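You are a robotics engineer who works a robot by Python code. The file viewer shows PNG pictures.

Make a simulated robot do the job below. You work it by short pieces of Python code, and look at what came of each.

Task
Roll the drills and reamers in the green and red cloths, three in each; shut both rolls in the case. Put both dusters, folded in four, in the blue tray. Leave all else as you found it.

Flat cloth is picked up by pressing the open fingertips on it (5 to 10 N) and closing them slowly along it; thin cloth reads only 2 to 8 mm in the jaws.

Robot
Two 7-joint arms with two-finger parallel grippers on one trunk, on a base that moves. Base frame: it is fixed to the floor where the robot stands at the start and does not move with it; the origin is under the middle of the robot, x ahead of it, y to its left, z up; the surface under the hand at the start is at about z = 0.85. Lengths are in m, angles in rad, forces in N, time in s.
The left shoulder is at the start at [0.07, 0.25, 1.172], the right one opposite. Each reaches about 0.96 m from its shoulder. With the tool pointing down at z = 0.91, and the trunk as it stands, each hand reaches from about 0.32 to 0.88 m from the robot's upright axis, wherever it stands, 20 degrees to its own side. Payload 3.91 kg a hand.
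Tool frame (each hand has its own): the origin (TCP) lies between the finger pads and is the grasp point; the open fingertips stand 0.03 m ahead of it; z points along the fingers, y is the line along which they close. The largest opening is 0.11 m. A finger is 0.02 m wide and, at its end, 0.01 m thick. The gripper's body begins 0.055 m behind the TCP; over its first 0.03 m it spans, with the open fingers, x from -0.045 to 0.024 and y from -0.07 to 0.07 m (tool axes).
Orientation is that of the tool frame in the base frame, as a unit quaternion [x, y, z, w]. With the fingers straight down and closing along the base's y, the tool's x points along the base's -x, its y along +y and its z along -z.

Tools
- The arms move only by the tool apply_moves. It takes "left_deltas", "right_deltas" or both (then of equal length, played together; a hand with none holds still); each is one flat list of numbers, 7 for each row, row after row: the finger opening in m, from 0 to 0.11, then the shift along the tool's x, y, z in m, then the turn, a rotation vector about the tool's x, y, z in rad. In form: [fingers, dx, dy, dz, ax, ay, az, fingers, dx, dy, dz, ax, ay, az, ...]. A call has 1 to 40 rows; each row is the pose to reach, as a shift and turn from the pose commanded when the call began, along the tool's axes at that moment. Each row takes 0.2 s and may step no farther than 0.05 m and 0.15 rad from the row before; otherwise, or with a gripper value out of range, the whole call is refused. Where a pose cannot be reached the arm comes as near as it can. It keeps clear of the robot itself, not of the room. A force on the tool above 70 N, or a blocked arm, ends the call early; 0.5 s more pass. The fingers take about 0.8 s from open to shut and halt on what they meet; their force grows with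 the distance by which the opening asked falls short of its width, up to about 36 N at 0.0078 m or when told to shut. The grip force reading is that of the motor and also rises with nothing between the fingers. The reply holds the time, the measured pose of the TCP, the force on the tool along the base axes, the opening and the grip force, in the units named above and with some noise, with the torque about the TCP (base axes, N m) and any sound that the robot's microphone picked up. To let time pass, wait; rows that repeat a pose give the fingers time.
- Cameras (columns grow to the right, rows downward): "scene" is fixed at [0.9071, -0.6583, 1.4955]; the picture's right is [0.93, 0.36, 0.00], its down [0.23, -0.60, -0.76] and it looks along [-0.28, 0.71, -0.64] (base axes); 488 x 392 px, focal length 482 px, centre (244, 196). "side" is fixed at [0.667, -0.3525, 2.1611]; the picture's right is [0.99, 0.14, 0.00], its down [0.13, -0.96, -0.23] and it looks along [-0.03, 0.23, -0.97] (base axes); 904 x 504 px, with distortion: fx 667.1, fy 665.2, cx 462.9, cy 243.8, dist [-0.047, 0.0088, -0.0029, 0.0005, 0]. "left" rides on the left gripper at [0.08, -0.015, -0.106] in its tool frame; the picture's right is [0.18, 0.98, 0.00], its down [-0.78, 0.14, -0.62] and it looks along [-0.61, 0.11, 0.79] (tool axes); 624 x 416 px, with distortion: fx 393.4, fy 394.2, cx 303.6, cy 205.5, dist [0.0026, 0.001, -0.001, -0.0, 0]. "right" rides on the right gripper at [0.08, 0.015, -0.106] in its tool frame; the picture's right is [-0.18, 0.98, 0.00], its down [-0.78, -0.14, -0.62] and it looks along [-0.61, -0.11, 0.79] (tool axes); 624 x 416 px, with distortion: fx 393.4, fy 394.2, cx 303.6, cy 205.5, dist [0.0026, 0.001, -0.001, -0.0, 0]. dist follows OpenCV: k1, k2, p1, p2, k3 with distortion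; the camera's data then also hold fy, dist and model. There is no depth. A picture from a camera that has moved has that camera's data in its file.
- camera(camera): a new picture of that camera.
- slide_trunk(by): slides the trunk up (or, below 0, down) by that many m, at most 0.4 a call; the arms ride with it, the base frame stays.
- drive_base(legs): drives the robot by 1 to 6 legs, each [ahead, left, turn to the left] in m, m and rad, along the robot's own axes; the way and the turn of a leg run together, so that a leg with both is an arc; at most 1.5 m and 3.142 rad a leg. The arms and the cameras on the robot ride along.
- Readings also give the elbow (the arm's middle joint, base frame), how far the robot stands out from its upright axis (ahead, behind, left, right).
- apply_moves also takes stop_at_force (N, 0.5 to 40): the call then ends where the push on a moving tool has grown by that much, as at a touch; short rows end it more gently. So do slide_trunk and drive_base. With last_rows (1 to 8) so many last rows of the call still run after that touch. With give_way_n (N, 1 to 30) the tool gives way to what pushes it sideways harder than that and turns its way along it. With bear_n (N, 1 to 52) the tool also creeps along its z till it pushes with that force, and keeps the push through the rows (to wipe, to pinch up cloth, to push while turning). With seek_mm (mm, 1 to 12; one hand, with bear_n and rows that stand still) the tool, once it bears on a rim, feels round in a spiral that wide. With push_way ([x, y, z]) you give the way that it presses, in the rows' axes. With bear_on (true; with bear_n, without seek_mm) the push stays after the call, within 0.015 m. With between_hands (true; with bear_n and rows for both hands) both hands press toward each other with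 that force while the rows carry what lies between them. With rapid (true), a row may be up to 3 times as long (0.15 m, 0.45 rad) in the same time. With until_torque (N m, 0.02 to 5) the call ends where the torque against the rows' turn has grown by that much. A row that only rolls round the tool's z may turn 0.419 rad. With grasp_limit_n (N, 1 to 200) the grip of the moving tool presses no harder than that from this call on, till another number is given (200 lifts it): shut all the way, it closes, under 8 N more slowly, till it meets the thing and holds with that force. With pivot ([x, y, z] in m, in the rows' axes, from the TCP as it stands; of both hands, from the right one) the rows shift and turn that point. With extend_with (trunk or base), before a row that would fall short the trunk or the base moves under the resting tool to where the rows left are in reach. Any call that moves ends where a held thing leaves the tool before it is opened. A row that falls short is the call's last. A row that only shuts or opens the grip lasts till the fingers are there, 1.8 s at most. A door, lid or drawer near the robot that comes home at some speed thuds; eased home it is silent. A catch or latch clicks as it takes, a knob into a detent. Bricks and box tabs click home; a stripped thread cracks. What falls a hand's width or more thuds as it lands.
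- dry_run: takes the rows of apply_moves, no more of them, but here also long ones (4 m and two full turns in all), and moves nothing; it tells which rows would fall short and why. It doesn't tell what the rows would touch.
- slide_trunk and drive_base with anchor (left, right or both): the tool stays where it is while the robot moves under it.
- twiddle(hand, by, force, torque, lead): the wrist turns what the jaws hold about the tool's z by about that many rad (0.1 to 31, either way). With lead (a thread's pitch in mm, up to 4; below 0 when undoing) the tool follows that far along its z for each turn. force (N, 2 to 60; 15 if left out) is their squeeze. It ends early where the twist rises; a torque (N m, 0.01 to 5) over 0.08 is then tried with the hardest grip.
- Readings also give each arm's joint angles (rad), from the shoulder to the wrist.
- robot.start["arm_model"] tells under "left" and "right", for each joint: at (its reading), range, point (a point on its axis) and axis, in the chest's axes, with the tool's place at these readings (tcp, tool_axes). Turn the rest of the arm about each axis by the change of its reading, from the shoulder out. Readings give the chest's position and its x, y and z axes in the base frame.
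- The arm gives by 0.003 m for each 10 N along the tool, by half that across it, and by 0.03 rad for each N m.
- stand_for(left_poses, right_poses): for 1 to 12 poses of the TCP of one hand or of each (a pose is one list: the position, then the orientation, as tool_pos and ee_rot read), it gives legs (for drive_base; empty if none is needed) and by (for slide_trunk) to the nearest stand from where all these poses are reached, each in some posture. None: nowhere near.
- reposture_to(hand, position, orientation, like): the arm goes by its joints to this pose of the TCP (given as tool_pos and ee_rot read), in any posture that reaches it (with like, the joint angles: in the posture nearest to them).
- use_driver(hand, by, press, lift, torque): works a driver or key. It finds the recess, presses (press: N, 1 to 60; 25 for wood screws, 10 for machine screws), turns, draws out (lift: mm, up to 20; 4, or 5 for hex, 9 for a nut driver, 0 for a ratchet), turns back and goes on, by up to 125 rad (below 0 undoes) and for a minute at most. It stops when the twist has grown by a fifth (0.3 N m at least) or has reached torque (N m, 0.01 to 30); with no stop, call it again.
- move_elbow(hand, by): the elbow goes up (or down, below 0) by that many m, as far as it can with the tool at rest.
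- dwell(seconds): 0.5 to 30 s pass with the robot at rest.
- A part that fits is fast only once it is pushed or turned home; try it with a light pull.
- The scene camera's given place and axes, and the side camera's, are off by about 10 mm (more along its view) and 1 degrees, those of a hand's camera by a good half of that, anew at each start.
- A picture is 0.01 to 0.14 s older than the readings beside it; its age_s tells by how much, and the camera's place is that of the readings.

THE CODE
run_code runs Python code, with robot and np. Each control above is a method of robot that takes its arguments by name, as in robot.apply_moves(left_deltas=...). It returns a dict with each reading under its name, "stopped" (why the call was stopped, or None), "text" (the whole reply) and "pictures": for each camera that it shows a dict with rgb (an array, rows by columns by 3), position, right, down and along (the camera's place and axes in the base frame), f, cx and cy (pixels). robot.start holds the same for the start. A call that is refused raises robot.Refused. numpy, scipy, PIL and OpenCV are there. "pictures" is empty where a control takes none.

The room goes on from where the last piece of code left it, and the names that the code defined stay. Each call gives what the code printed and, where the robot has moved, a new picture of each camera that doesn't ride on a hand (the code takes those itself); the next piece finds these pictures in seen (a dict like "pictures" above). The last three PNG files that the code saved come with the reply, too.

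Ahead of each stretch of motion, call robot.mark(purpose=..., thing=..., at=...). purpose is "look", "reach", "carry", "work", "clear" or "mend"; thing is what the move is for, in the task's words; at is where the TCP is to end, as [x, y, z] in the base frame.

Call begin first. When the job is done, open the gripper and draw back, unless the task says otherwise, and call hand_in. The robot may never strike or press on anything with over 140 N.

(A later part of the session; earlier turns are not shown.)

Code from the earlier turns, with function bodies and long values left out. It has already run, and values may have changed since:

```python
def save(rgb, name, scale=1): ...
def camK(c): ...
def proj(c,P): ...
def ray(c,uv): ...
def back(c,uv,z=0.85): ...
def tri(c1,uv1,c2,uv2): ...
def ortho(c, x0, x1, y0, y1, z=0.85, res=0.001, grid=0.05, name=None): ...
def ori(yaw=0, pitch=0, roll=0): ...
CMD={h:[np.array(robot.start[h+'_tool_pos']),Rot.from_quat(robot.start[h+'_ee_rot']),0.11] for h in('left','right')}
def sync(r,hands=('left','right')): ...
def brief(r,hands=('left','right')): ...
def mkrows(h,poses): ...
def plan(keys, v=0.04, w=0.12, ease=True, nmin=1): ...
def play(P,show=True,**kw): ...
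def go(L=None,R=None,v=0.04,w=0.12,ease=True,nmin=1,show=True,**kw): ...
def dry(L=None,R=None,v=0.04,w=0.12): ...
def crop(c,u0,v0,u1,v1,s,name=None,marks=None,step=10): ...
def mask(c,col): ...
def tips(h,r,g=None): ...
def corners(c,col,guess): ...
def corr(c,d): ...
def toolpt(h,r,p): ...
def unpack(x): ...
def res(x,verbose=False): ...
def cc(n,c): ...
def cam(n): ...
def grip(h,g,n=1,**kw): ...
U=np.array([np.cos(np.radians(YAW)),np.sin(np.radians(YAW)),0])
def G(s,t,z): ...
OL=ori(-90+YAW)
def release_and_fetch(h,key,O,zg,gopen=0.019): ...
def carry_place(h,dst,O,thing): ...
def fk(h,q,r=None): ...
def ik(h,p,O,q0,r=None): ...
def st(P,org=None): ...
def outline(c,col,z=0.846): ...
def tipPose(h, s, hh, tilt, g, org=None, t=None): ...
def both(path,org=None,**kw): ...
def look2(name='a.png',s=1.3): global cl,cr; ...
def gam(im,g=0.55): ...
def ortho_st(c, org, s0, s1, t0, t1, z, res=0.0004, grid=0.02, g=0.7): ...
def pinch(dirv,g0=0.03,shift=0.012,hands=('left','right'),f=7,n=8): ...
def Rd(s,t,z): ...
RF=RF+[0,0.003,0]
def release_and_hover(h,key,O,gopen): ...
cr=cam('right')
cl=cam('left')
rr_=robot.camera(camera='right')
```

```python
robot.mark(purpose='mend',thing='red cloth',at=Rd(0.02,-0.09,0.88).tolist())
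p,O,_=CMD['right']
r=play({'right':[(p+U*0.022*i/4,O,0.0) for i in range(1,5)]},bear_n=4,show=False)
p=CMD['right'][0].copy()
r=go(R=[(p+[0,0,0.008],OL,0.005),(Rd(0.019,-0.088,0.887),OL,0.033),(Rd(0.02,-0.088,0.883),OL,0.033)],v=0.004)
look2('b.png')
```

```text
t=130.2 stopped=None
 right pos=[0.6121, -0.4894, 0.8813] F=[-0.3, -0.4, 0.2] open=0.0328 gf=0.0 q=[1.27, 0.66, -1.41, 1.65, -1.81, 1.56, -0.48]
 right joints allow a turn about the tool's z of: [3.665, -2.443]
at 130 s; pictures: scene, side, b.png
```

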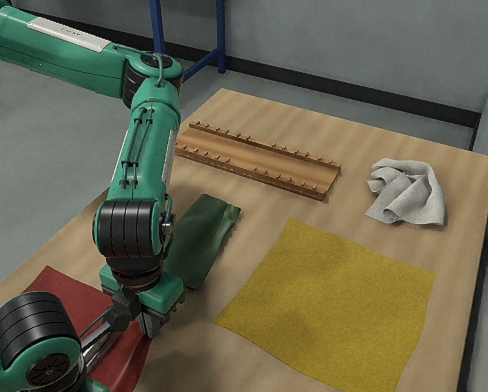

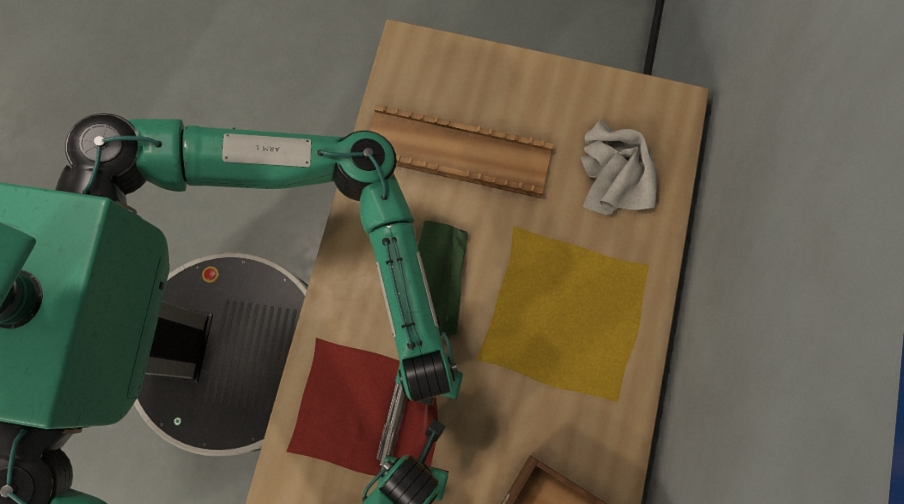

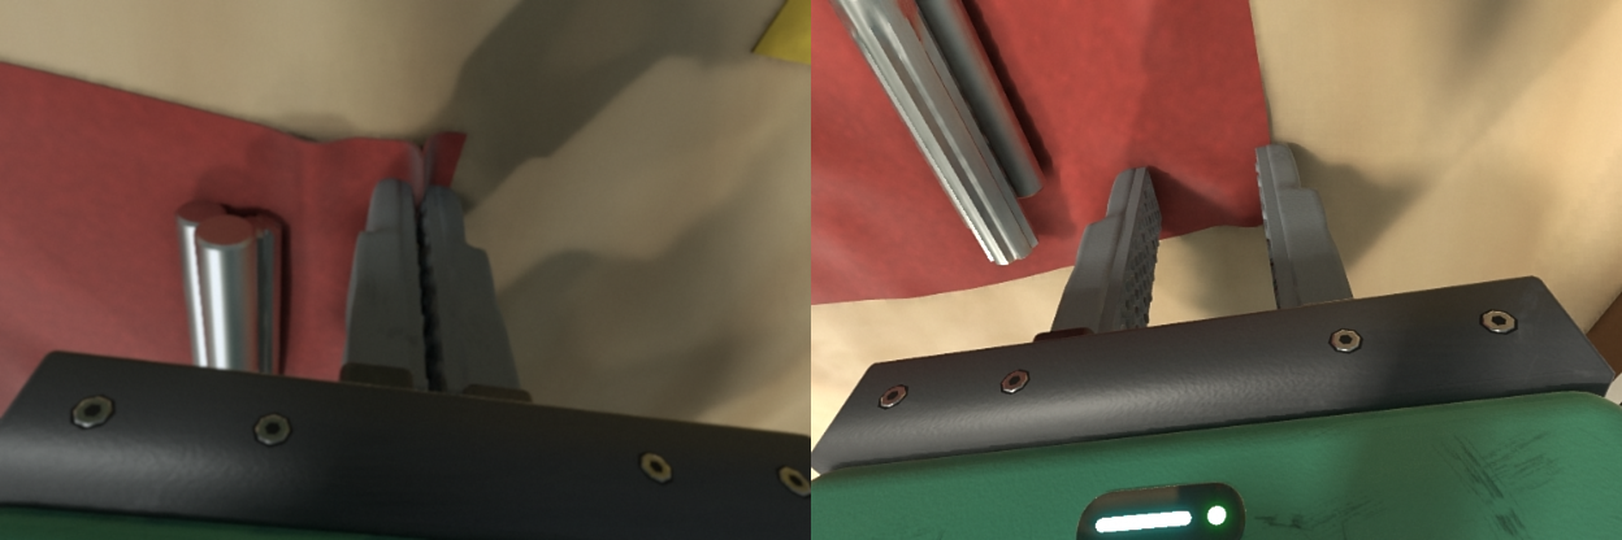

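```python
robot.mark(purpose='work',thing='red cloth',at=Rd(0.032,-0.088,0.879).tolist())
r=pinch(-U,g0=0.033,shift=0.012,hands=('right',),f=8)
look2('b.png')
```

```text
t=133.2 stopped=None
 right pos=[0.6015, -0.4872, 0.8785] F=[1.8, -0.9, 7.2] open=0.0029 gf=5.4 q=[1.26, 0.67, -1.42, 1.69, -1.83, 1.56, -0.45]
 right joints allow a turn about the tool's z of: [3.665, -2.443]
at 133 s; pictures: scene, side, b.png
```

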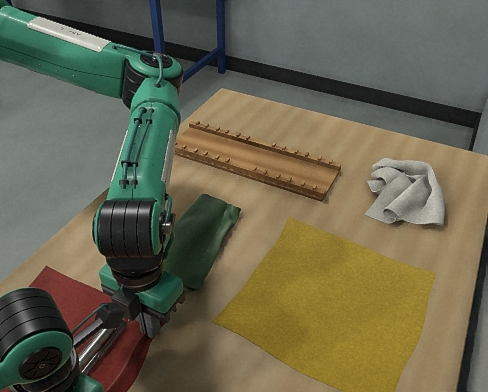

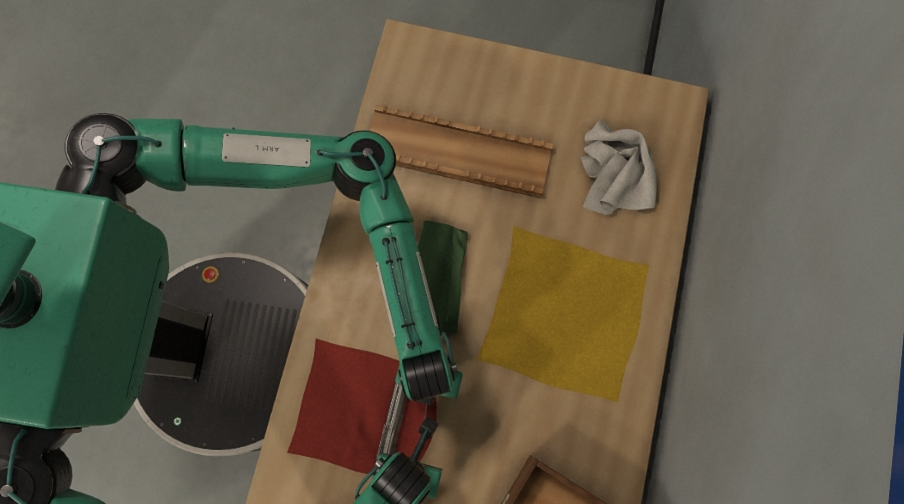

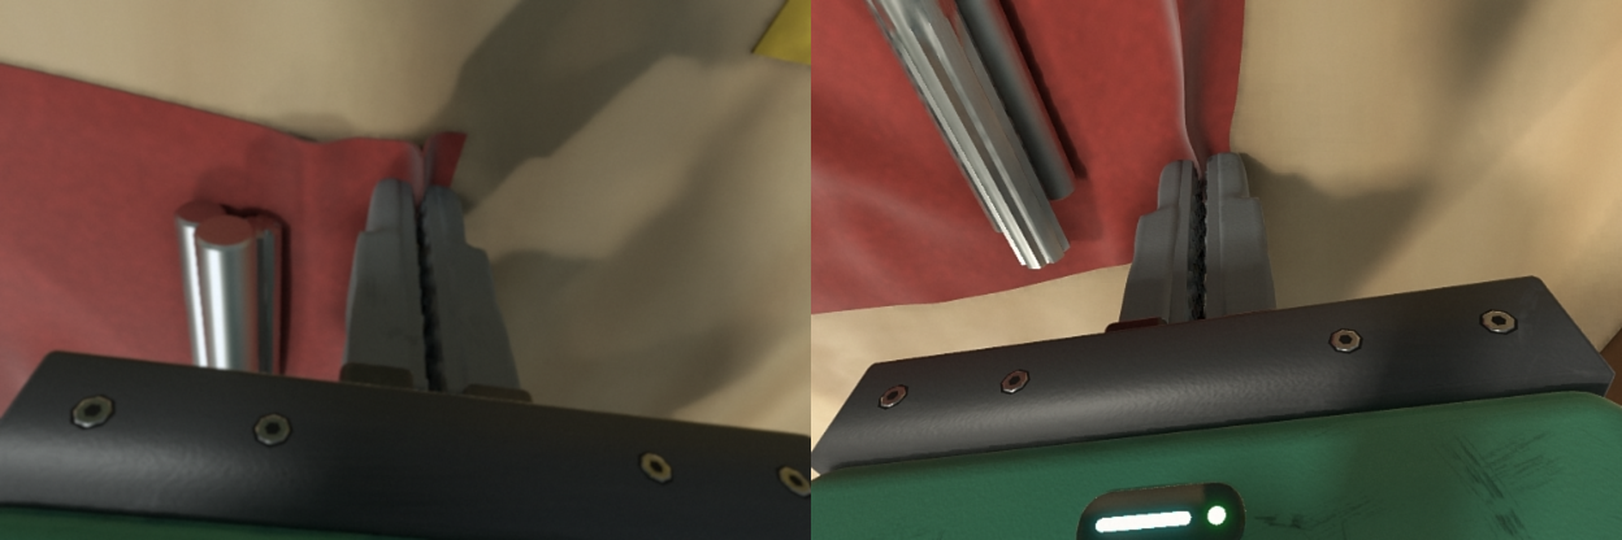

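```python
print(st(back(cl,[(225/1.3,229/1.3)],0.865),RF), st(back(cr,[(228/1.3,255/1.3)],0.867),RF))
print(st(CMD['left'][0],RF),st(CMD['right'][0],RF))
TT={'left':0.0825,'right':-0.0875}
ZT={'left':0.8462,'right':0.8495}
robot.mark(purpose='work',thing='red cloth',at=tipPose('left',0.078,0.038,45,0,org=RF)[0].tolist())
r=both([(0.036,0.010,4,0),(0.045,0.027,15,0),(0.060,0.037,30,0),(0.078,0.038,45,0)],org=RF,v=0.012,w=0.09)
look2()
```

```text
[[0.08332096 0.08193938]] [[ 0.08164769 -0.09373674]]
[[0.03402259 0.08414778]] [[ 0.02943005 -0.08954888]]
t=136.0 stopped=None
 left pos=[0.5508, -0.3073, 0.9028] F=[0.4, -0.3, 0.0] open=0.0022 gf=33.2 q=[1.3, 0.38, -1.68, 2.03, 0.47, -1.52, 0.04]
 right pos=[0.5316, -0.4777, 0.9045] F=[0.1, -0.6, -0.4] open=0.0026 gf=4.9 q=[1.18, 0.8, -1.57, 2.27, -2.74, 1.55, 0.04]
 left joints allow a turn about the tool's z of: [3.84, -4.014] | right joints allow a turn about the tool's z of: [3.142, -3.665]
at 136 s; pictures: scene, side, a.png
```

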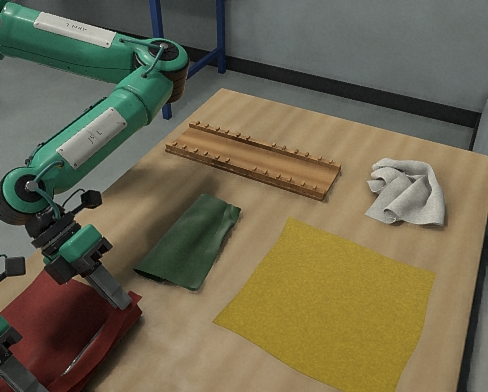

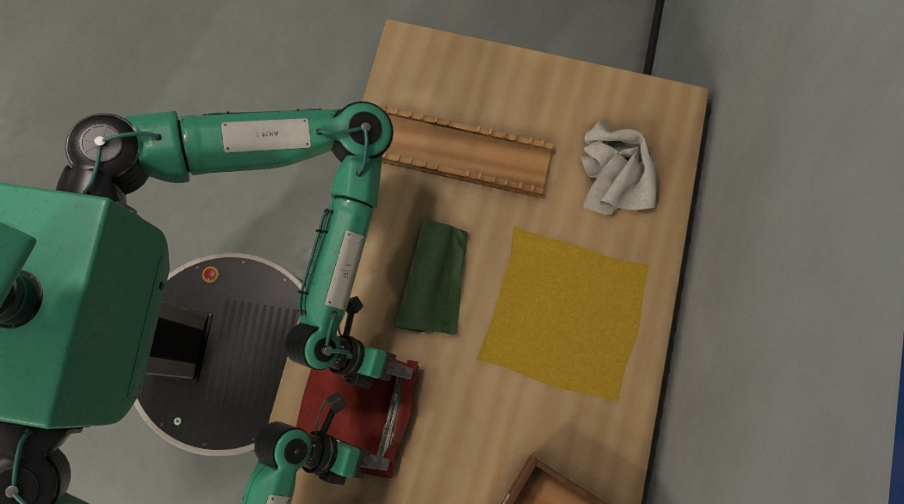

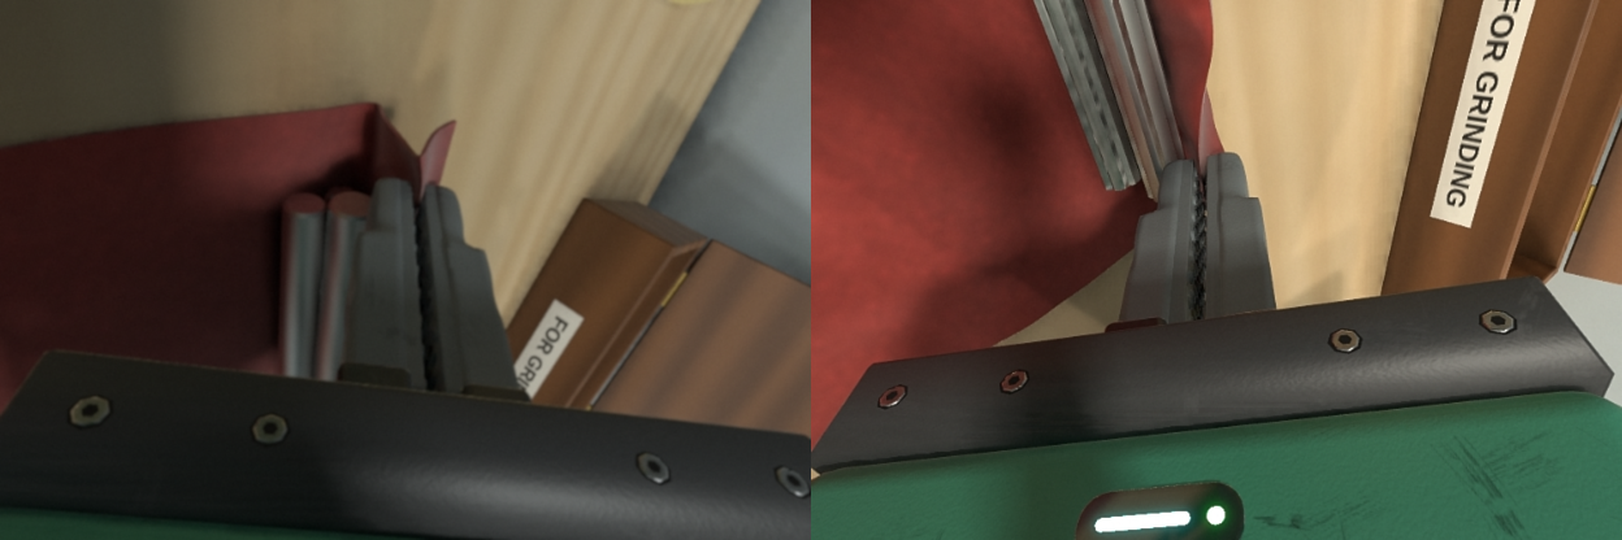

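```python
for nm,(s,h) in dict(near=(0.092,0.007),top=(0.083,0.019),far=(0.076,0.006),flat_near=(0.099,0.007),flat_mid=(0.084,0.008)).items():
    print(nm,(proj(cl,Rd(s,0.082,0.846+h))*1.3).round(0),(proj(cr,Rd(s,-0.083,0.849+h))*1.3).round(0))
sc=cc('scene',seen['scene']); sd=cc('side',seen['side'])
a=gam(crop(sc,40,272,160,392,7),0.7); b=gam(crop(sd,335,355,455,475,7),0.7)
save(np.hstack([a,b]),'a.png')
save(np.hstack([gam(crop(cl,190,60,390,300,4)),gam(crop(cr,150,0,350,240,4))]),'b.png')
```

```text
near [[317. 182.]] [[307. 171.]]
top [[365. 193.]] [[350. 167.]]
far [[354. 169.]] [[341. 150.]]
flat_near [[299. 187.]] [[290. 180.]]
flat_mid [[340. 178.]] [[327. 161.]]
at 136 s; pictures: a.png, b.png
```

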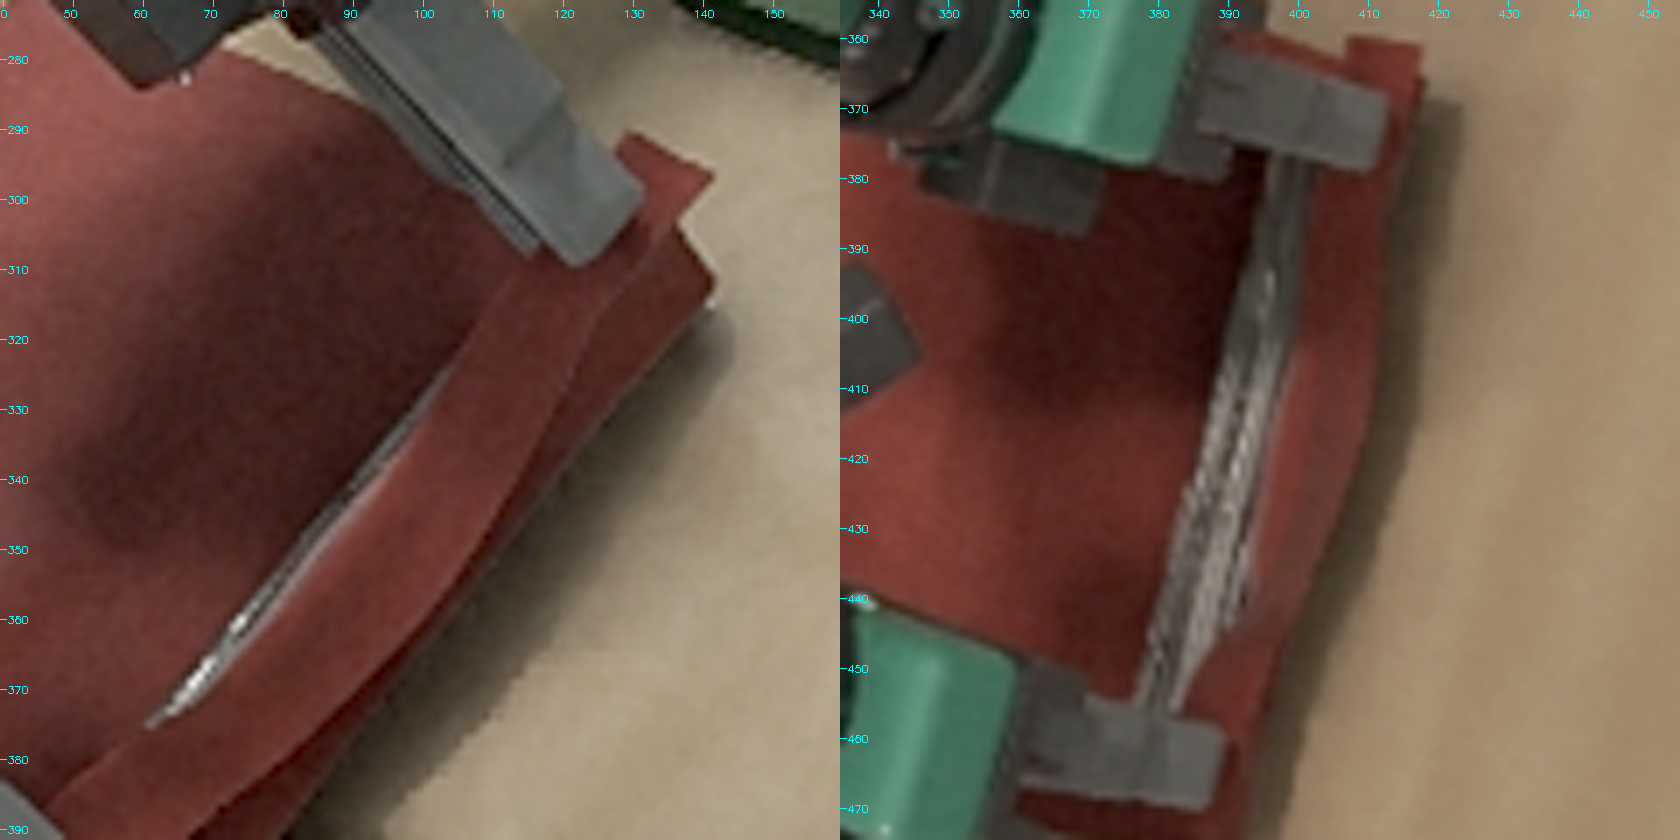

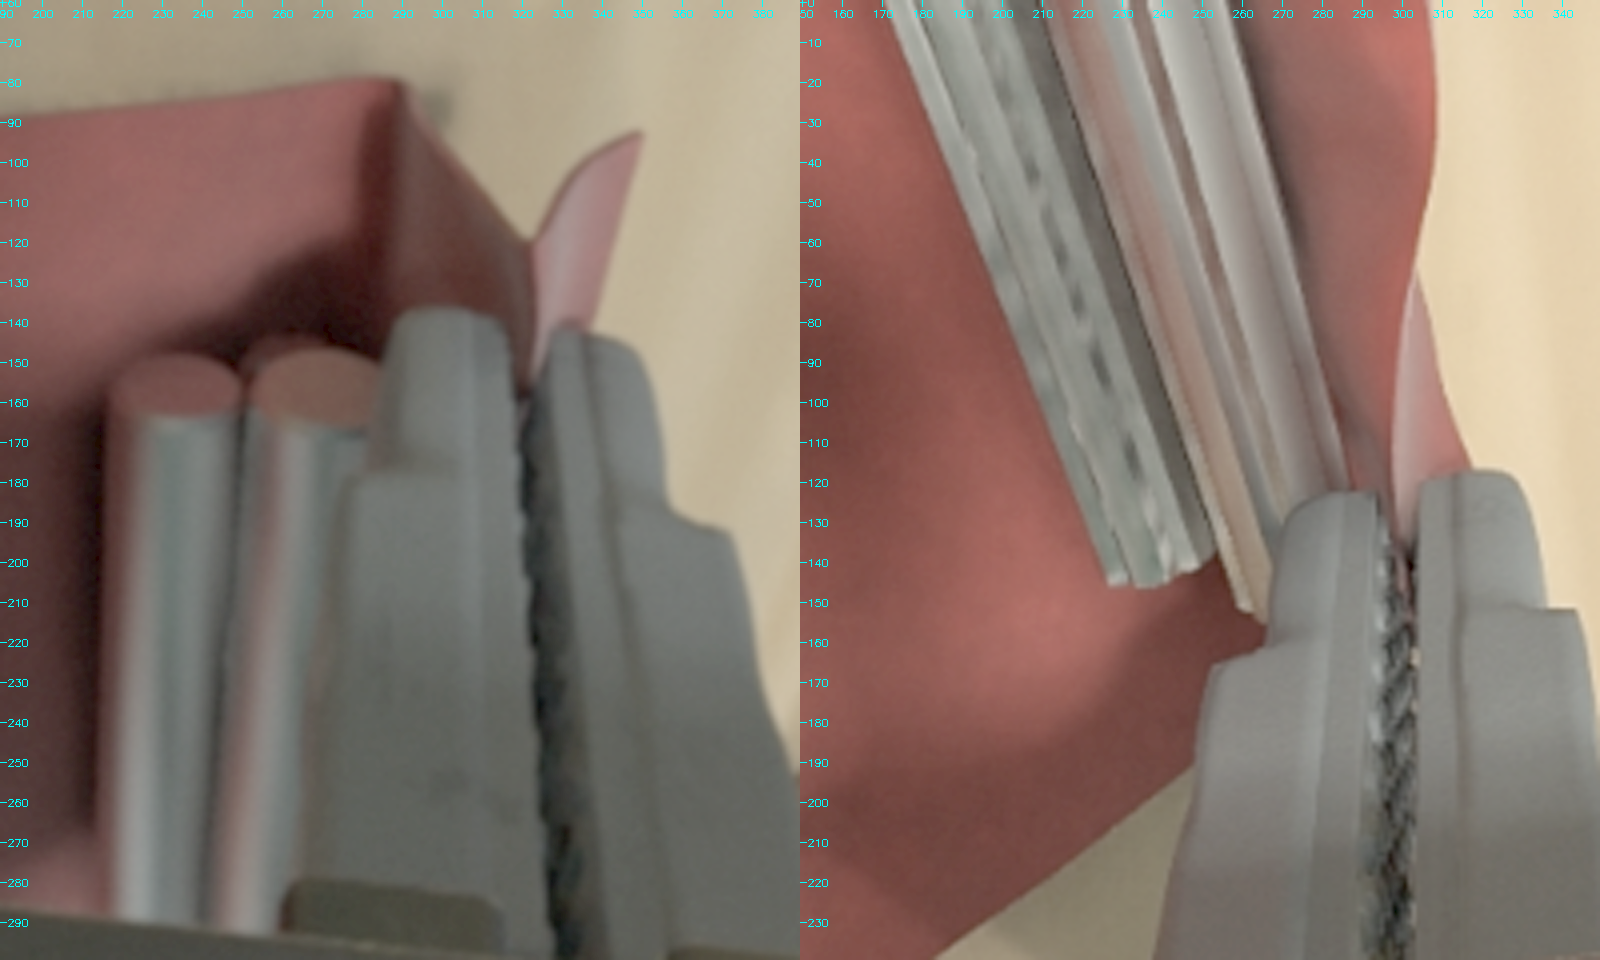

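```python
TT={'left':0.0855,'right':-0.0905}
robot.mark(purpose='work',thing='red cloth',at=tipPose('left',0.085,0.038,48,0,org=RF)[0].tolist())
r=both([(0.086,0.038,48,0)],org=RF,v=0.004,w=0.09)
look2()
```

```text
t=137.2 stopped=None
 left pos=[0.5428, -0.3041, 0.9025] F=[0.5, -1.2, -0.2] open=0.0022 gf=33.2 q=[1.29, 0.39, -1.7, 2.07, 0.4, -1.54, 0.07]
 right pos=[0.5226, -0.48, 0.9042] F=[0.0, 0.4, -0.4] open=0.0026 gf=5.7 q=[1.17, 0.81, -1.59, 2.3, -2.82, 1.57, 0.06]
 left joints allow a turn about the tool's z of: [4.014, -4.014] | right joints allow a turn about the tool's z of: [2.967, -3.84]
at 138 s; pictures: scene, side, a.png
```

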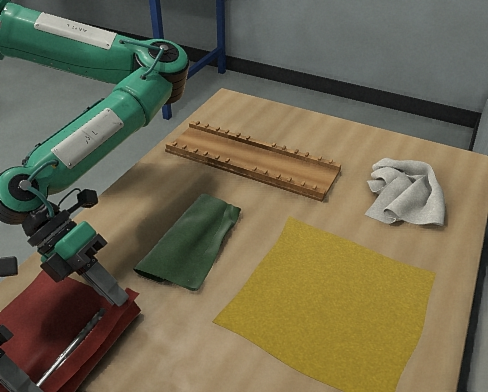

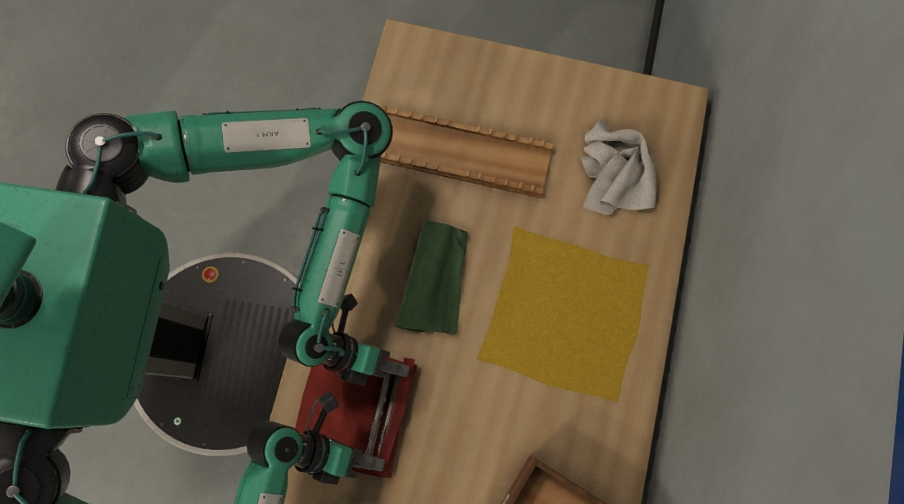

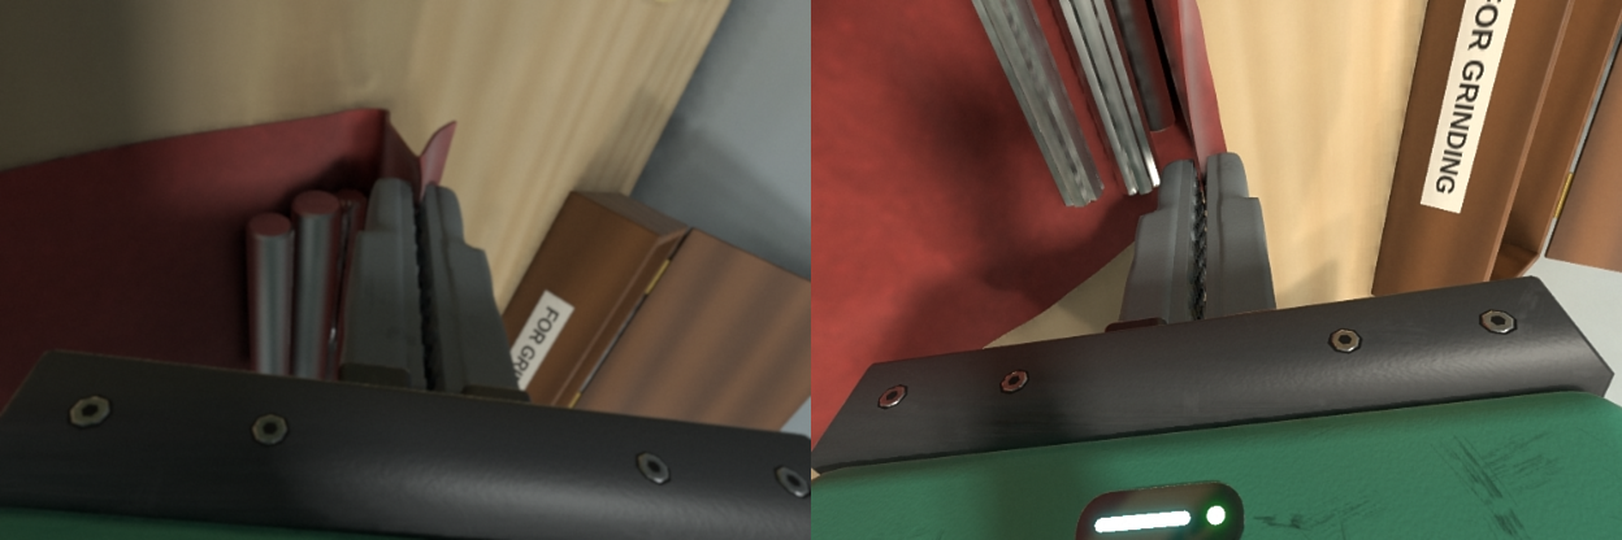

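```python
print(st(back(cl,[(270/1.3,222/1.3),(314/1.3,202/1.3)],0.854),RF), st(back(cr,[(272/1.3,197/1.3),(330/1.3,187/1.3),(350/1.3,122/1.3)],0.856),RF))
TT={'left':0.085,'right':-0.090}
robot.mark(purpose='work',thing='red cloth',at=tipPose('left',0.11,0.029,45,0,org=RF)[0].tolist())
r=both([(0.10,0.033,47,0),(0.111,0.029,45,0)],org=RF,v=0.007,w=0.09)
look2('a.png')
```

```text
[[0.116267   0.07681458]
 [0.09972679 0.07827123]] [[ 0.11371807 -0.08770638]
 [ 0.09134275 -0.09611114]
 [ 0.07590449 -0.07873849]]
t=140.4 stopped=None
 left pos=[0.5187, -0.301, 0.8939] F=[0.6, -1.1, 0.1] open=0.0022 gf=33.8 q=[1.27, 0.39, -1.7, 2.11, 0.43, -1.57, 0.08]
 right pos=[0.4987, -0.4767, 0.8965] F=[0.3, 0.1, -0.3] open=0.0026 gf=4.9 q=[1.14, 0.81, -1.59, 2.34, -2.8, 1.61, 0.08]
 left joints allow a turn about the tool's z of: [4.014, -4.014] | right joints allow a turn about the tool's z of: [3.142, -3.84]
at 141 s; pictures: scene, side, a.png
```

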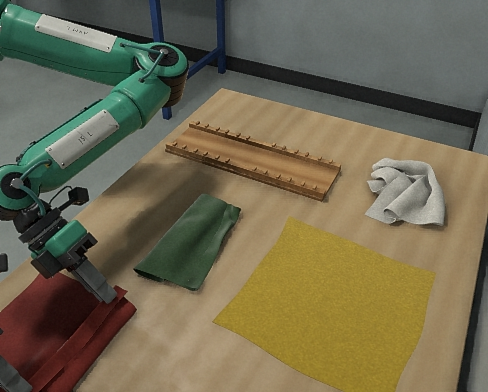

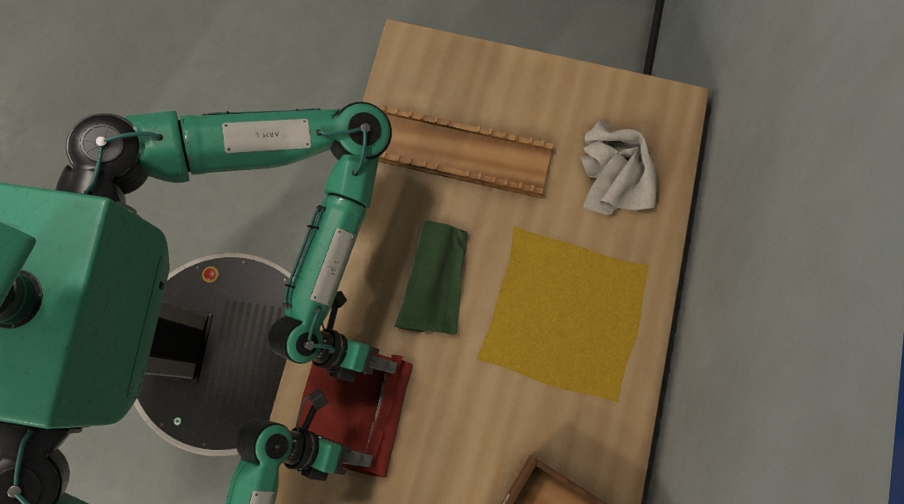

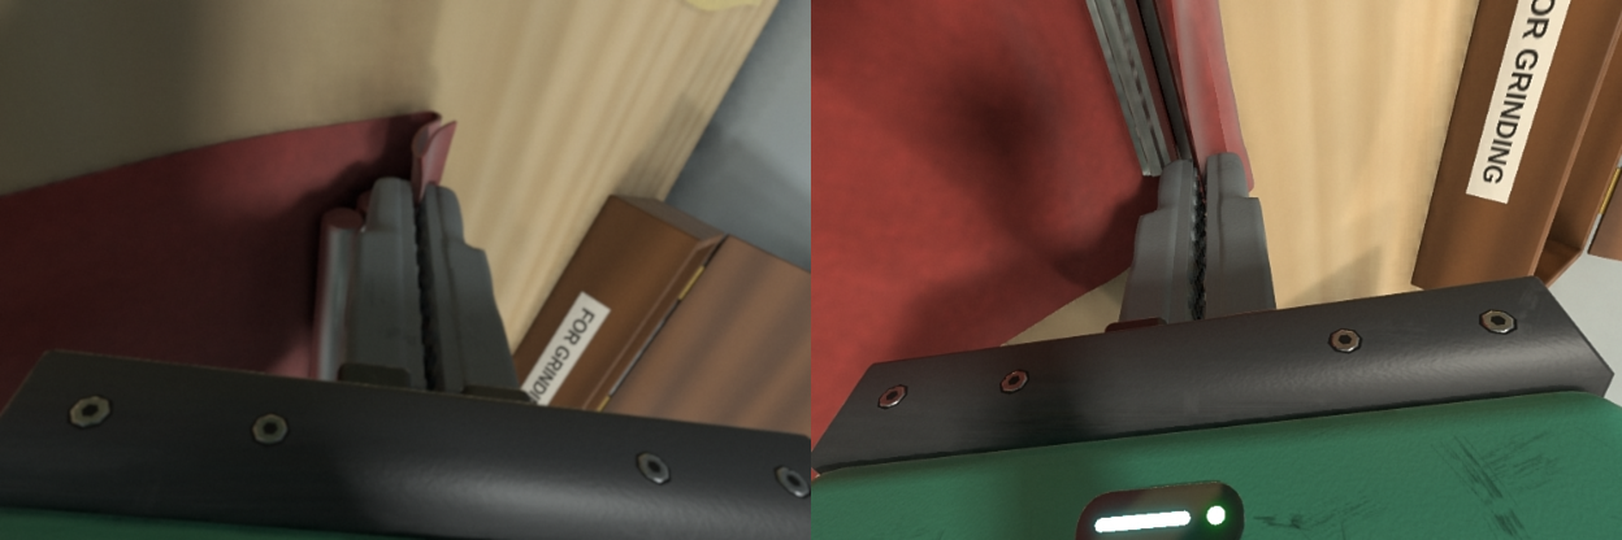

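```python
robot.mark(purpose='clear',thing='red cloth',at=tipPose('left',0.17,0.045,33,0,org=RF)[0].tolist())
r=both([(0.114,0.033,45,0.012),(0.13,0.034,45,0.014),(0.15,0.037,42,0.016),(0.185,0.045,28,0.025),(0.235,0.045,5,0.034)],org=RF,v=[0.004,0.007,0.01,0.018,0.025],w=0.11)
look2('a.png')
sd=cc('side',seen['side'])
save(np.hstack([ortho_st(cl,RF,0.04,0.3,-0.14,0.14,0.846,g=0.8),ortho_st(cr,RF,0.04,0.3,-0.14,0.14,0.849,g=0.9)]),'c.png')
```

```text
t=144.0 stopped=None
 left pos=[0.4141, -0.2892, 0.9196] F=[0.3, -0.1, -0.3] open=0.0341 gf=0.2 q=[1.24, 0.38, -1.44, 2.14, 1.23, -1.74, 0.02]
 right pos=[0.3936, -0.4641, 0.9221] F=[-0.2, -1.1, -0.4] open=0.0341 gf=0.1 q=[1.18, 0.8, -1.36, 2.38, -1.9, 1.72, 0.06]
 left joints allow a turn about the tool's z of: [2.967, -3.142] | right joints allow a turn about the tool's z of: [2.967, -3.142]
at 144 s; pictures: scene, side, a.png, c.png
```

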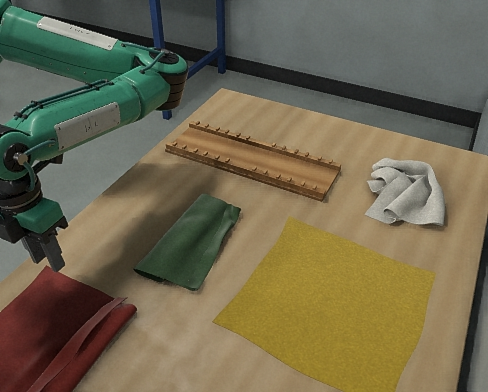

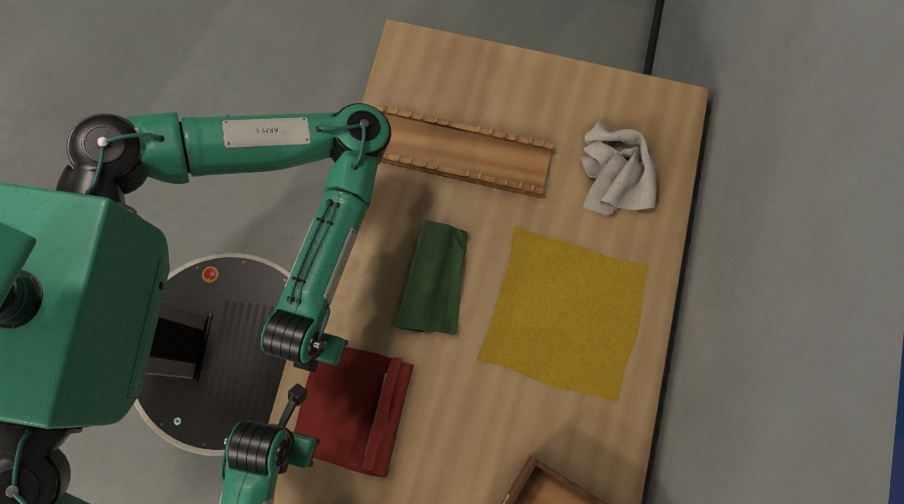

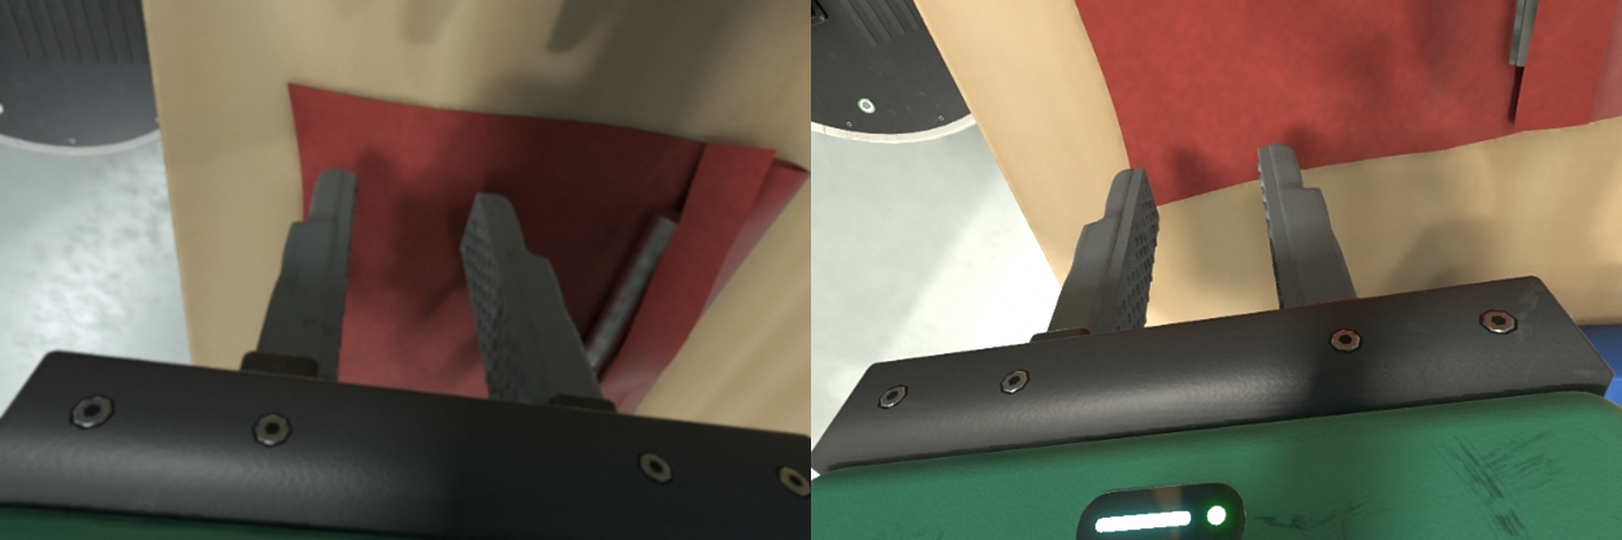

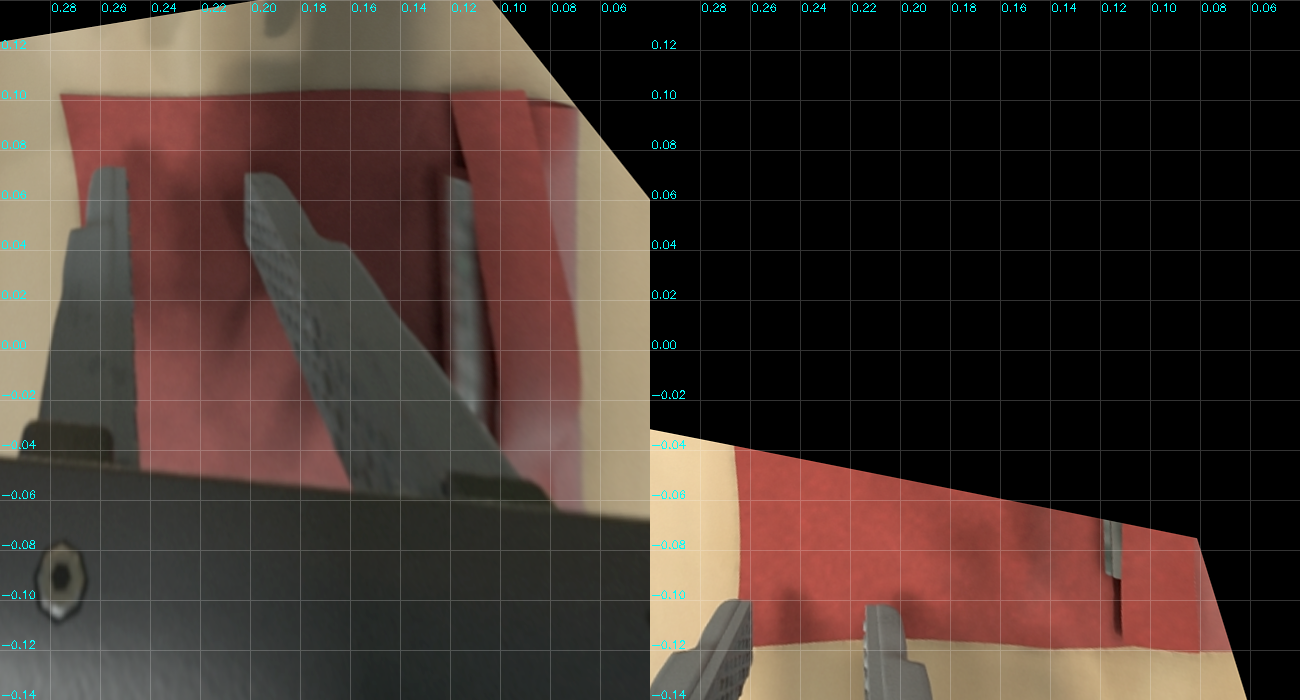

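```python
robot.mark(purpose='reach',thing='red cloth',at=Rd(0.251,0.079,0.88).tolist())
r=go(L=[(Rd(0.251,0.079,0.90),OL,0.034),(Rd(0.251,0.079,0.881),OL,0.034)],R=[(Rd(0.2435,-0.095,0.903),OL,0.034),(Rd(0.2435,-0.095,0.884),OL,0.034)],v=[0.02,0.012],show=False)
look2('a.png')
robot.mark(purpose='work',thing='red cloth',at=Rd(0.239,0.079,0.877).tolist())
r=pinch(U,g0=0.034,shift=0.012,f=8)
look2('b.png')
```

```text
t=148.3 stopped=None
 left pos=[0.4111, -0.2946, 0.8767] F=[-1.0, -0.1, 9.5] open=0.0026 gf=11.2 q=[1.18, 0.37, -1.48, 2.06, 1.22, -1.7, -0.04]
 right pos=[0.398, -0.4693, 0.8797] F=[-2.1, -0.6, 6.5] open=0.0026 gf=13.3 q=[1.12, 0.82, -1.41, 2.3, -1.91, 1.64, -0.02]
 left joints allow a turn about the tool's z of: [2.967, -3.142] | right joints allow a turn about the tool's z of: [3.142, -2.967]
at 148 s; pictures: scene, side, a.png, b.png
```

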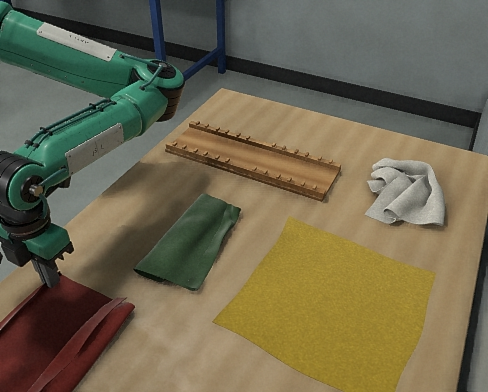

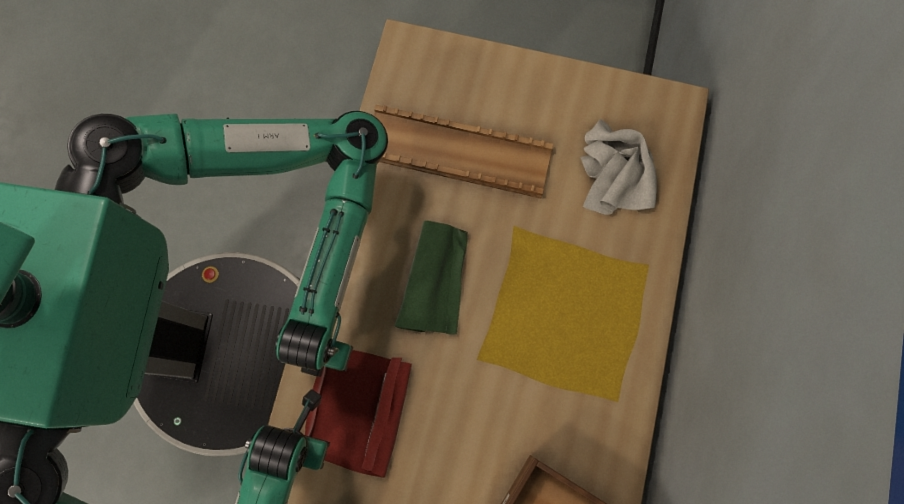

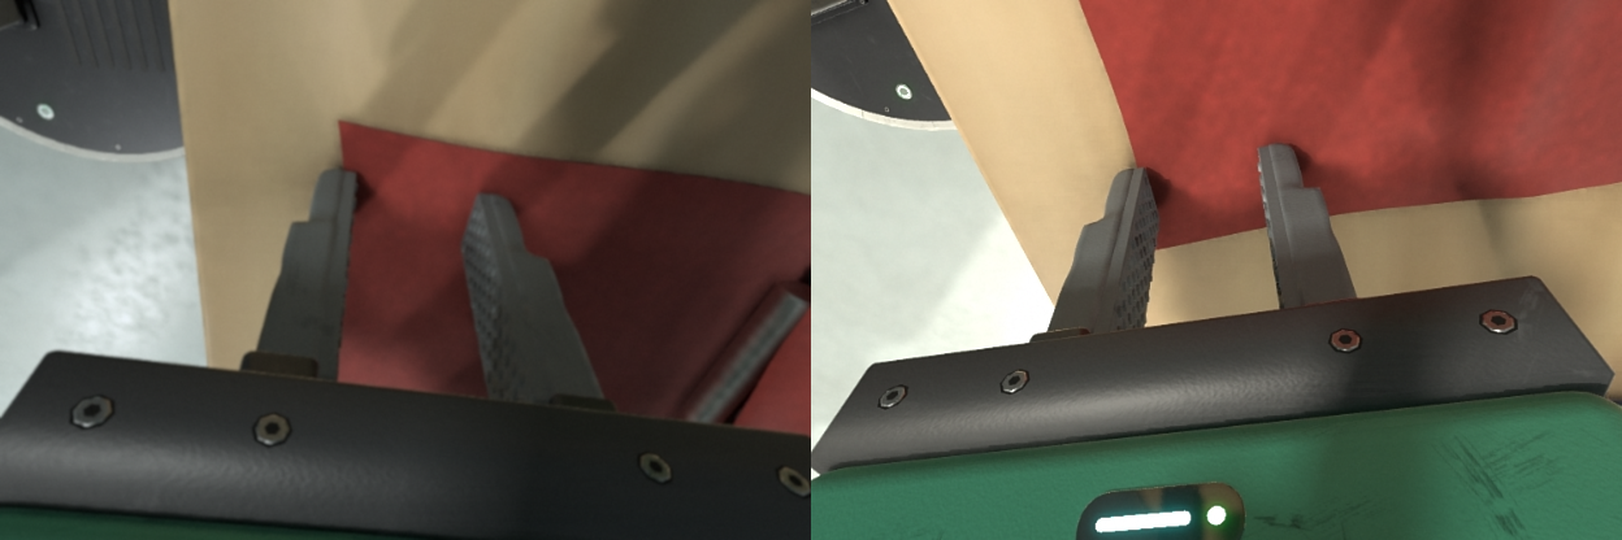

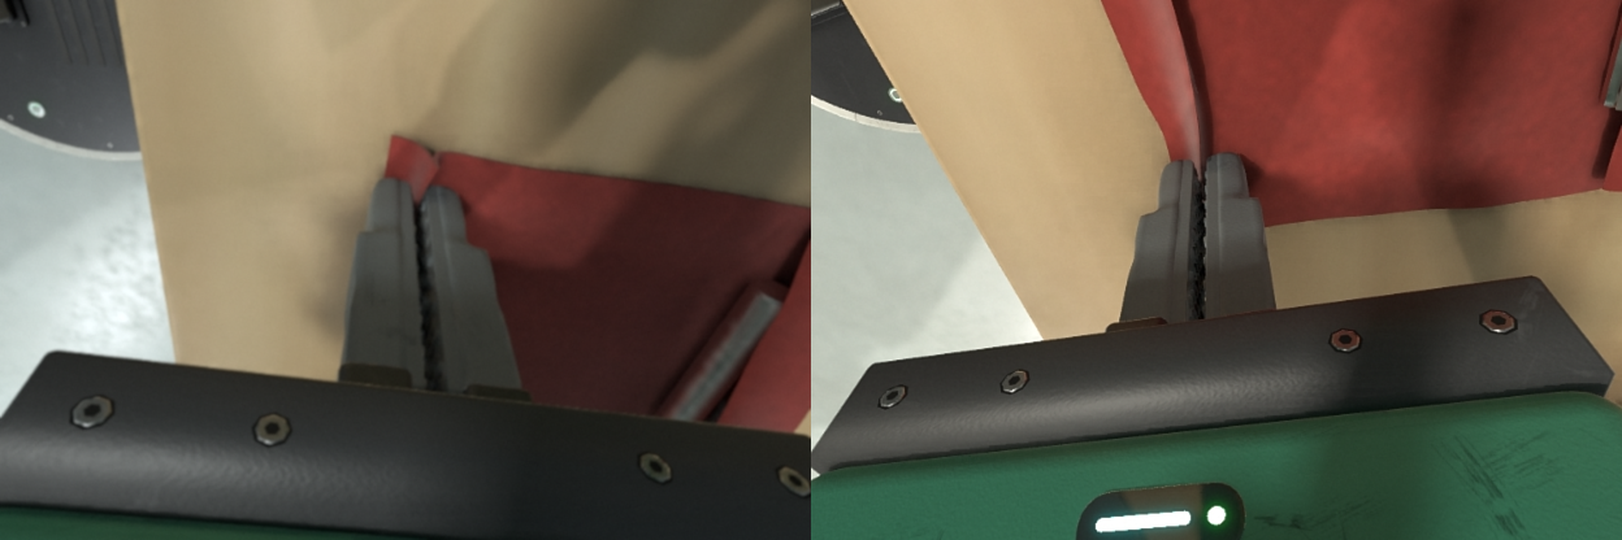

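```python
TT={'left':0.0785,'right':-0.0945}
def both2(path,ds,org,**kw):
    kk={k:kw.pop(k) for k in list(kw) if k in('v','w','ease','nmin')}
    return play(plan({h:[tipPose(h,p[0]+(d if h=='right' else 0),*p[1:],org=org) for p,d in zip(path,ds)] for h in('left','right')},**kk),**kw)
robot.mark(purpose='work',thing='red cloth',at=tipPose('left',0.029,0.009,-15,0,org=RF)[0].tolist())
r=both2([(0.234,0.02,0,0),(0.215,0.056,0,0),(0.176,0.091,0,0),(0.126,0.103,-3,0),(0.08,0.089,-6,0),(0.047,0.053,-10,0),(0.034,0.022,-13,0),(0.029,0.009,-15,0)],
        [-0.007,-0.006,-0.004,-0.002,0,0.002,0.003,0.003],RF,v=[0.015,0.025,0.025,0.025,0.025,0.022,0.015,0.006])
look2('a.png')
robot.mark(purpose='clear',thing='red cloth',at=tipPose('left',0.02,0.06,-5,0,org=RF)[0].tolist())
r=both2([(0.027,0.012,-15,0.014),(0.017,0.024,-15,0.018),(0.02,0.06,-4,0.03)],[0.003]*3,RF,v=[0.002,0.008,0.02])
look2('b.png')
```

```text
t=152.5 stopped=None
 left pos=[0.6294, -0.3209, 0.8795] F=[0.2, -0.1, -0.2] open=0.0024 gf=10.7 q=[1.32, 0.12, -1.43, 1.14, 1.5, -1.72, -0.67]
 right pos=[0.6072, -0.4938, 0.8832] F=[-0.6, -0.8, 0.1] open=0.0024 gf=13.4 q=[1.24, 0.6, -1.33, 1.49, -1.64, 1.74, -0.59]
 left joints allow a turn about the tool's z of: [2.269, -3.665] | right joints allow a turn about the tool's z of: [3.665, -2.269]
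t=154.5 stopped=None
 left pos=[0.6324, -0.321, 0.9322] F=[0.1, -0.4, -0.5] open=0.0301 gf=0.0 q=[1.38, 0.19, -1.41, 1.32, 1.41, -1.68, -0.56]
 right pos=[0.6104, -0.4942, 0.9352] F=[0.0, -1.0, 0.0] open=0.0301 gf=0.0 q=[1.3, 0.65, -1.31, 1.64, -1.72, 1.72, -0.5]
 left joints allow a turn about the tool's z of: [2.443, -3.665] | right joints allow a turn about the tool's z of: [3.491, -2.443]
at 155 s; pictures: scene, side, a.png, b.png
```

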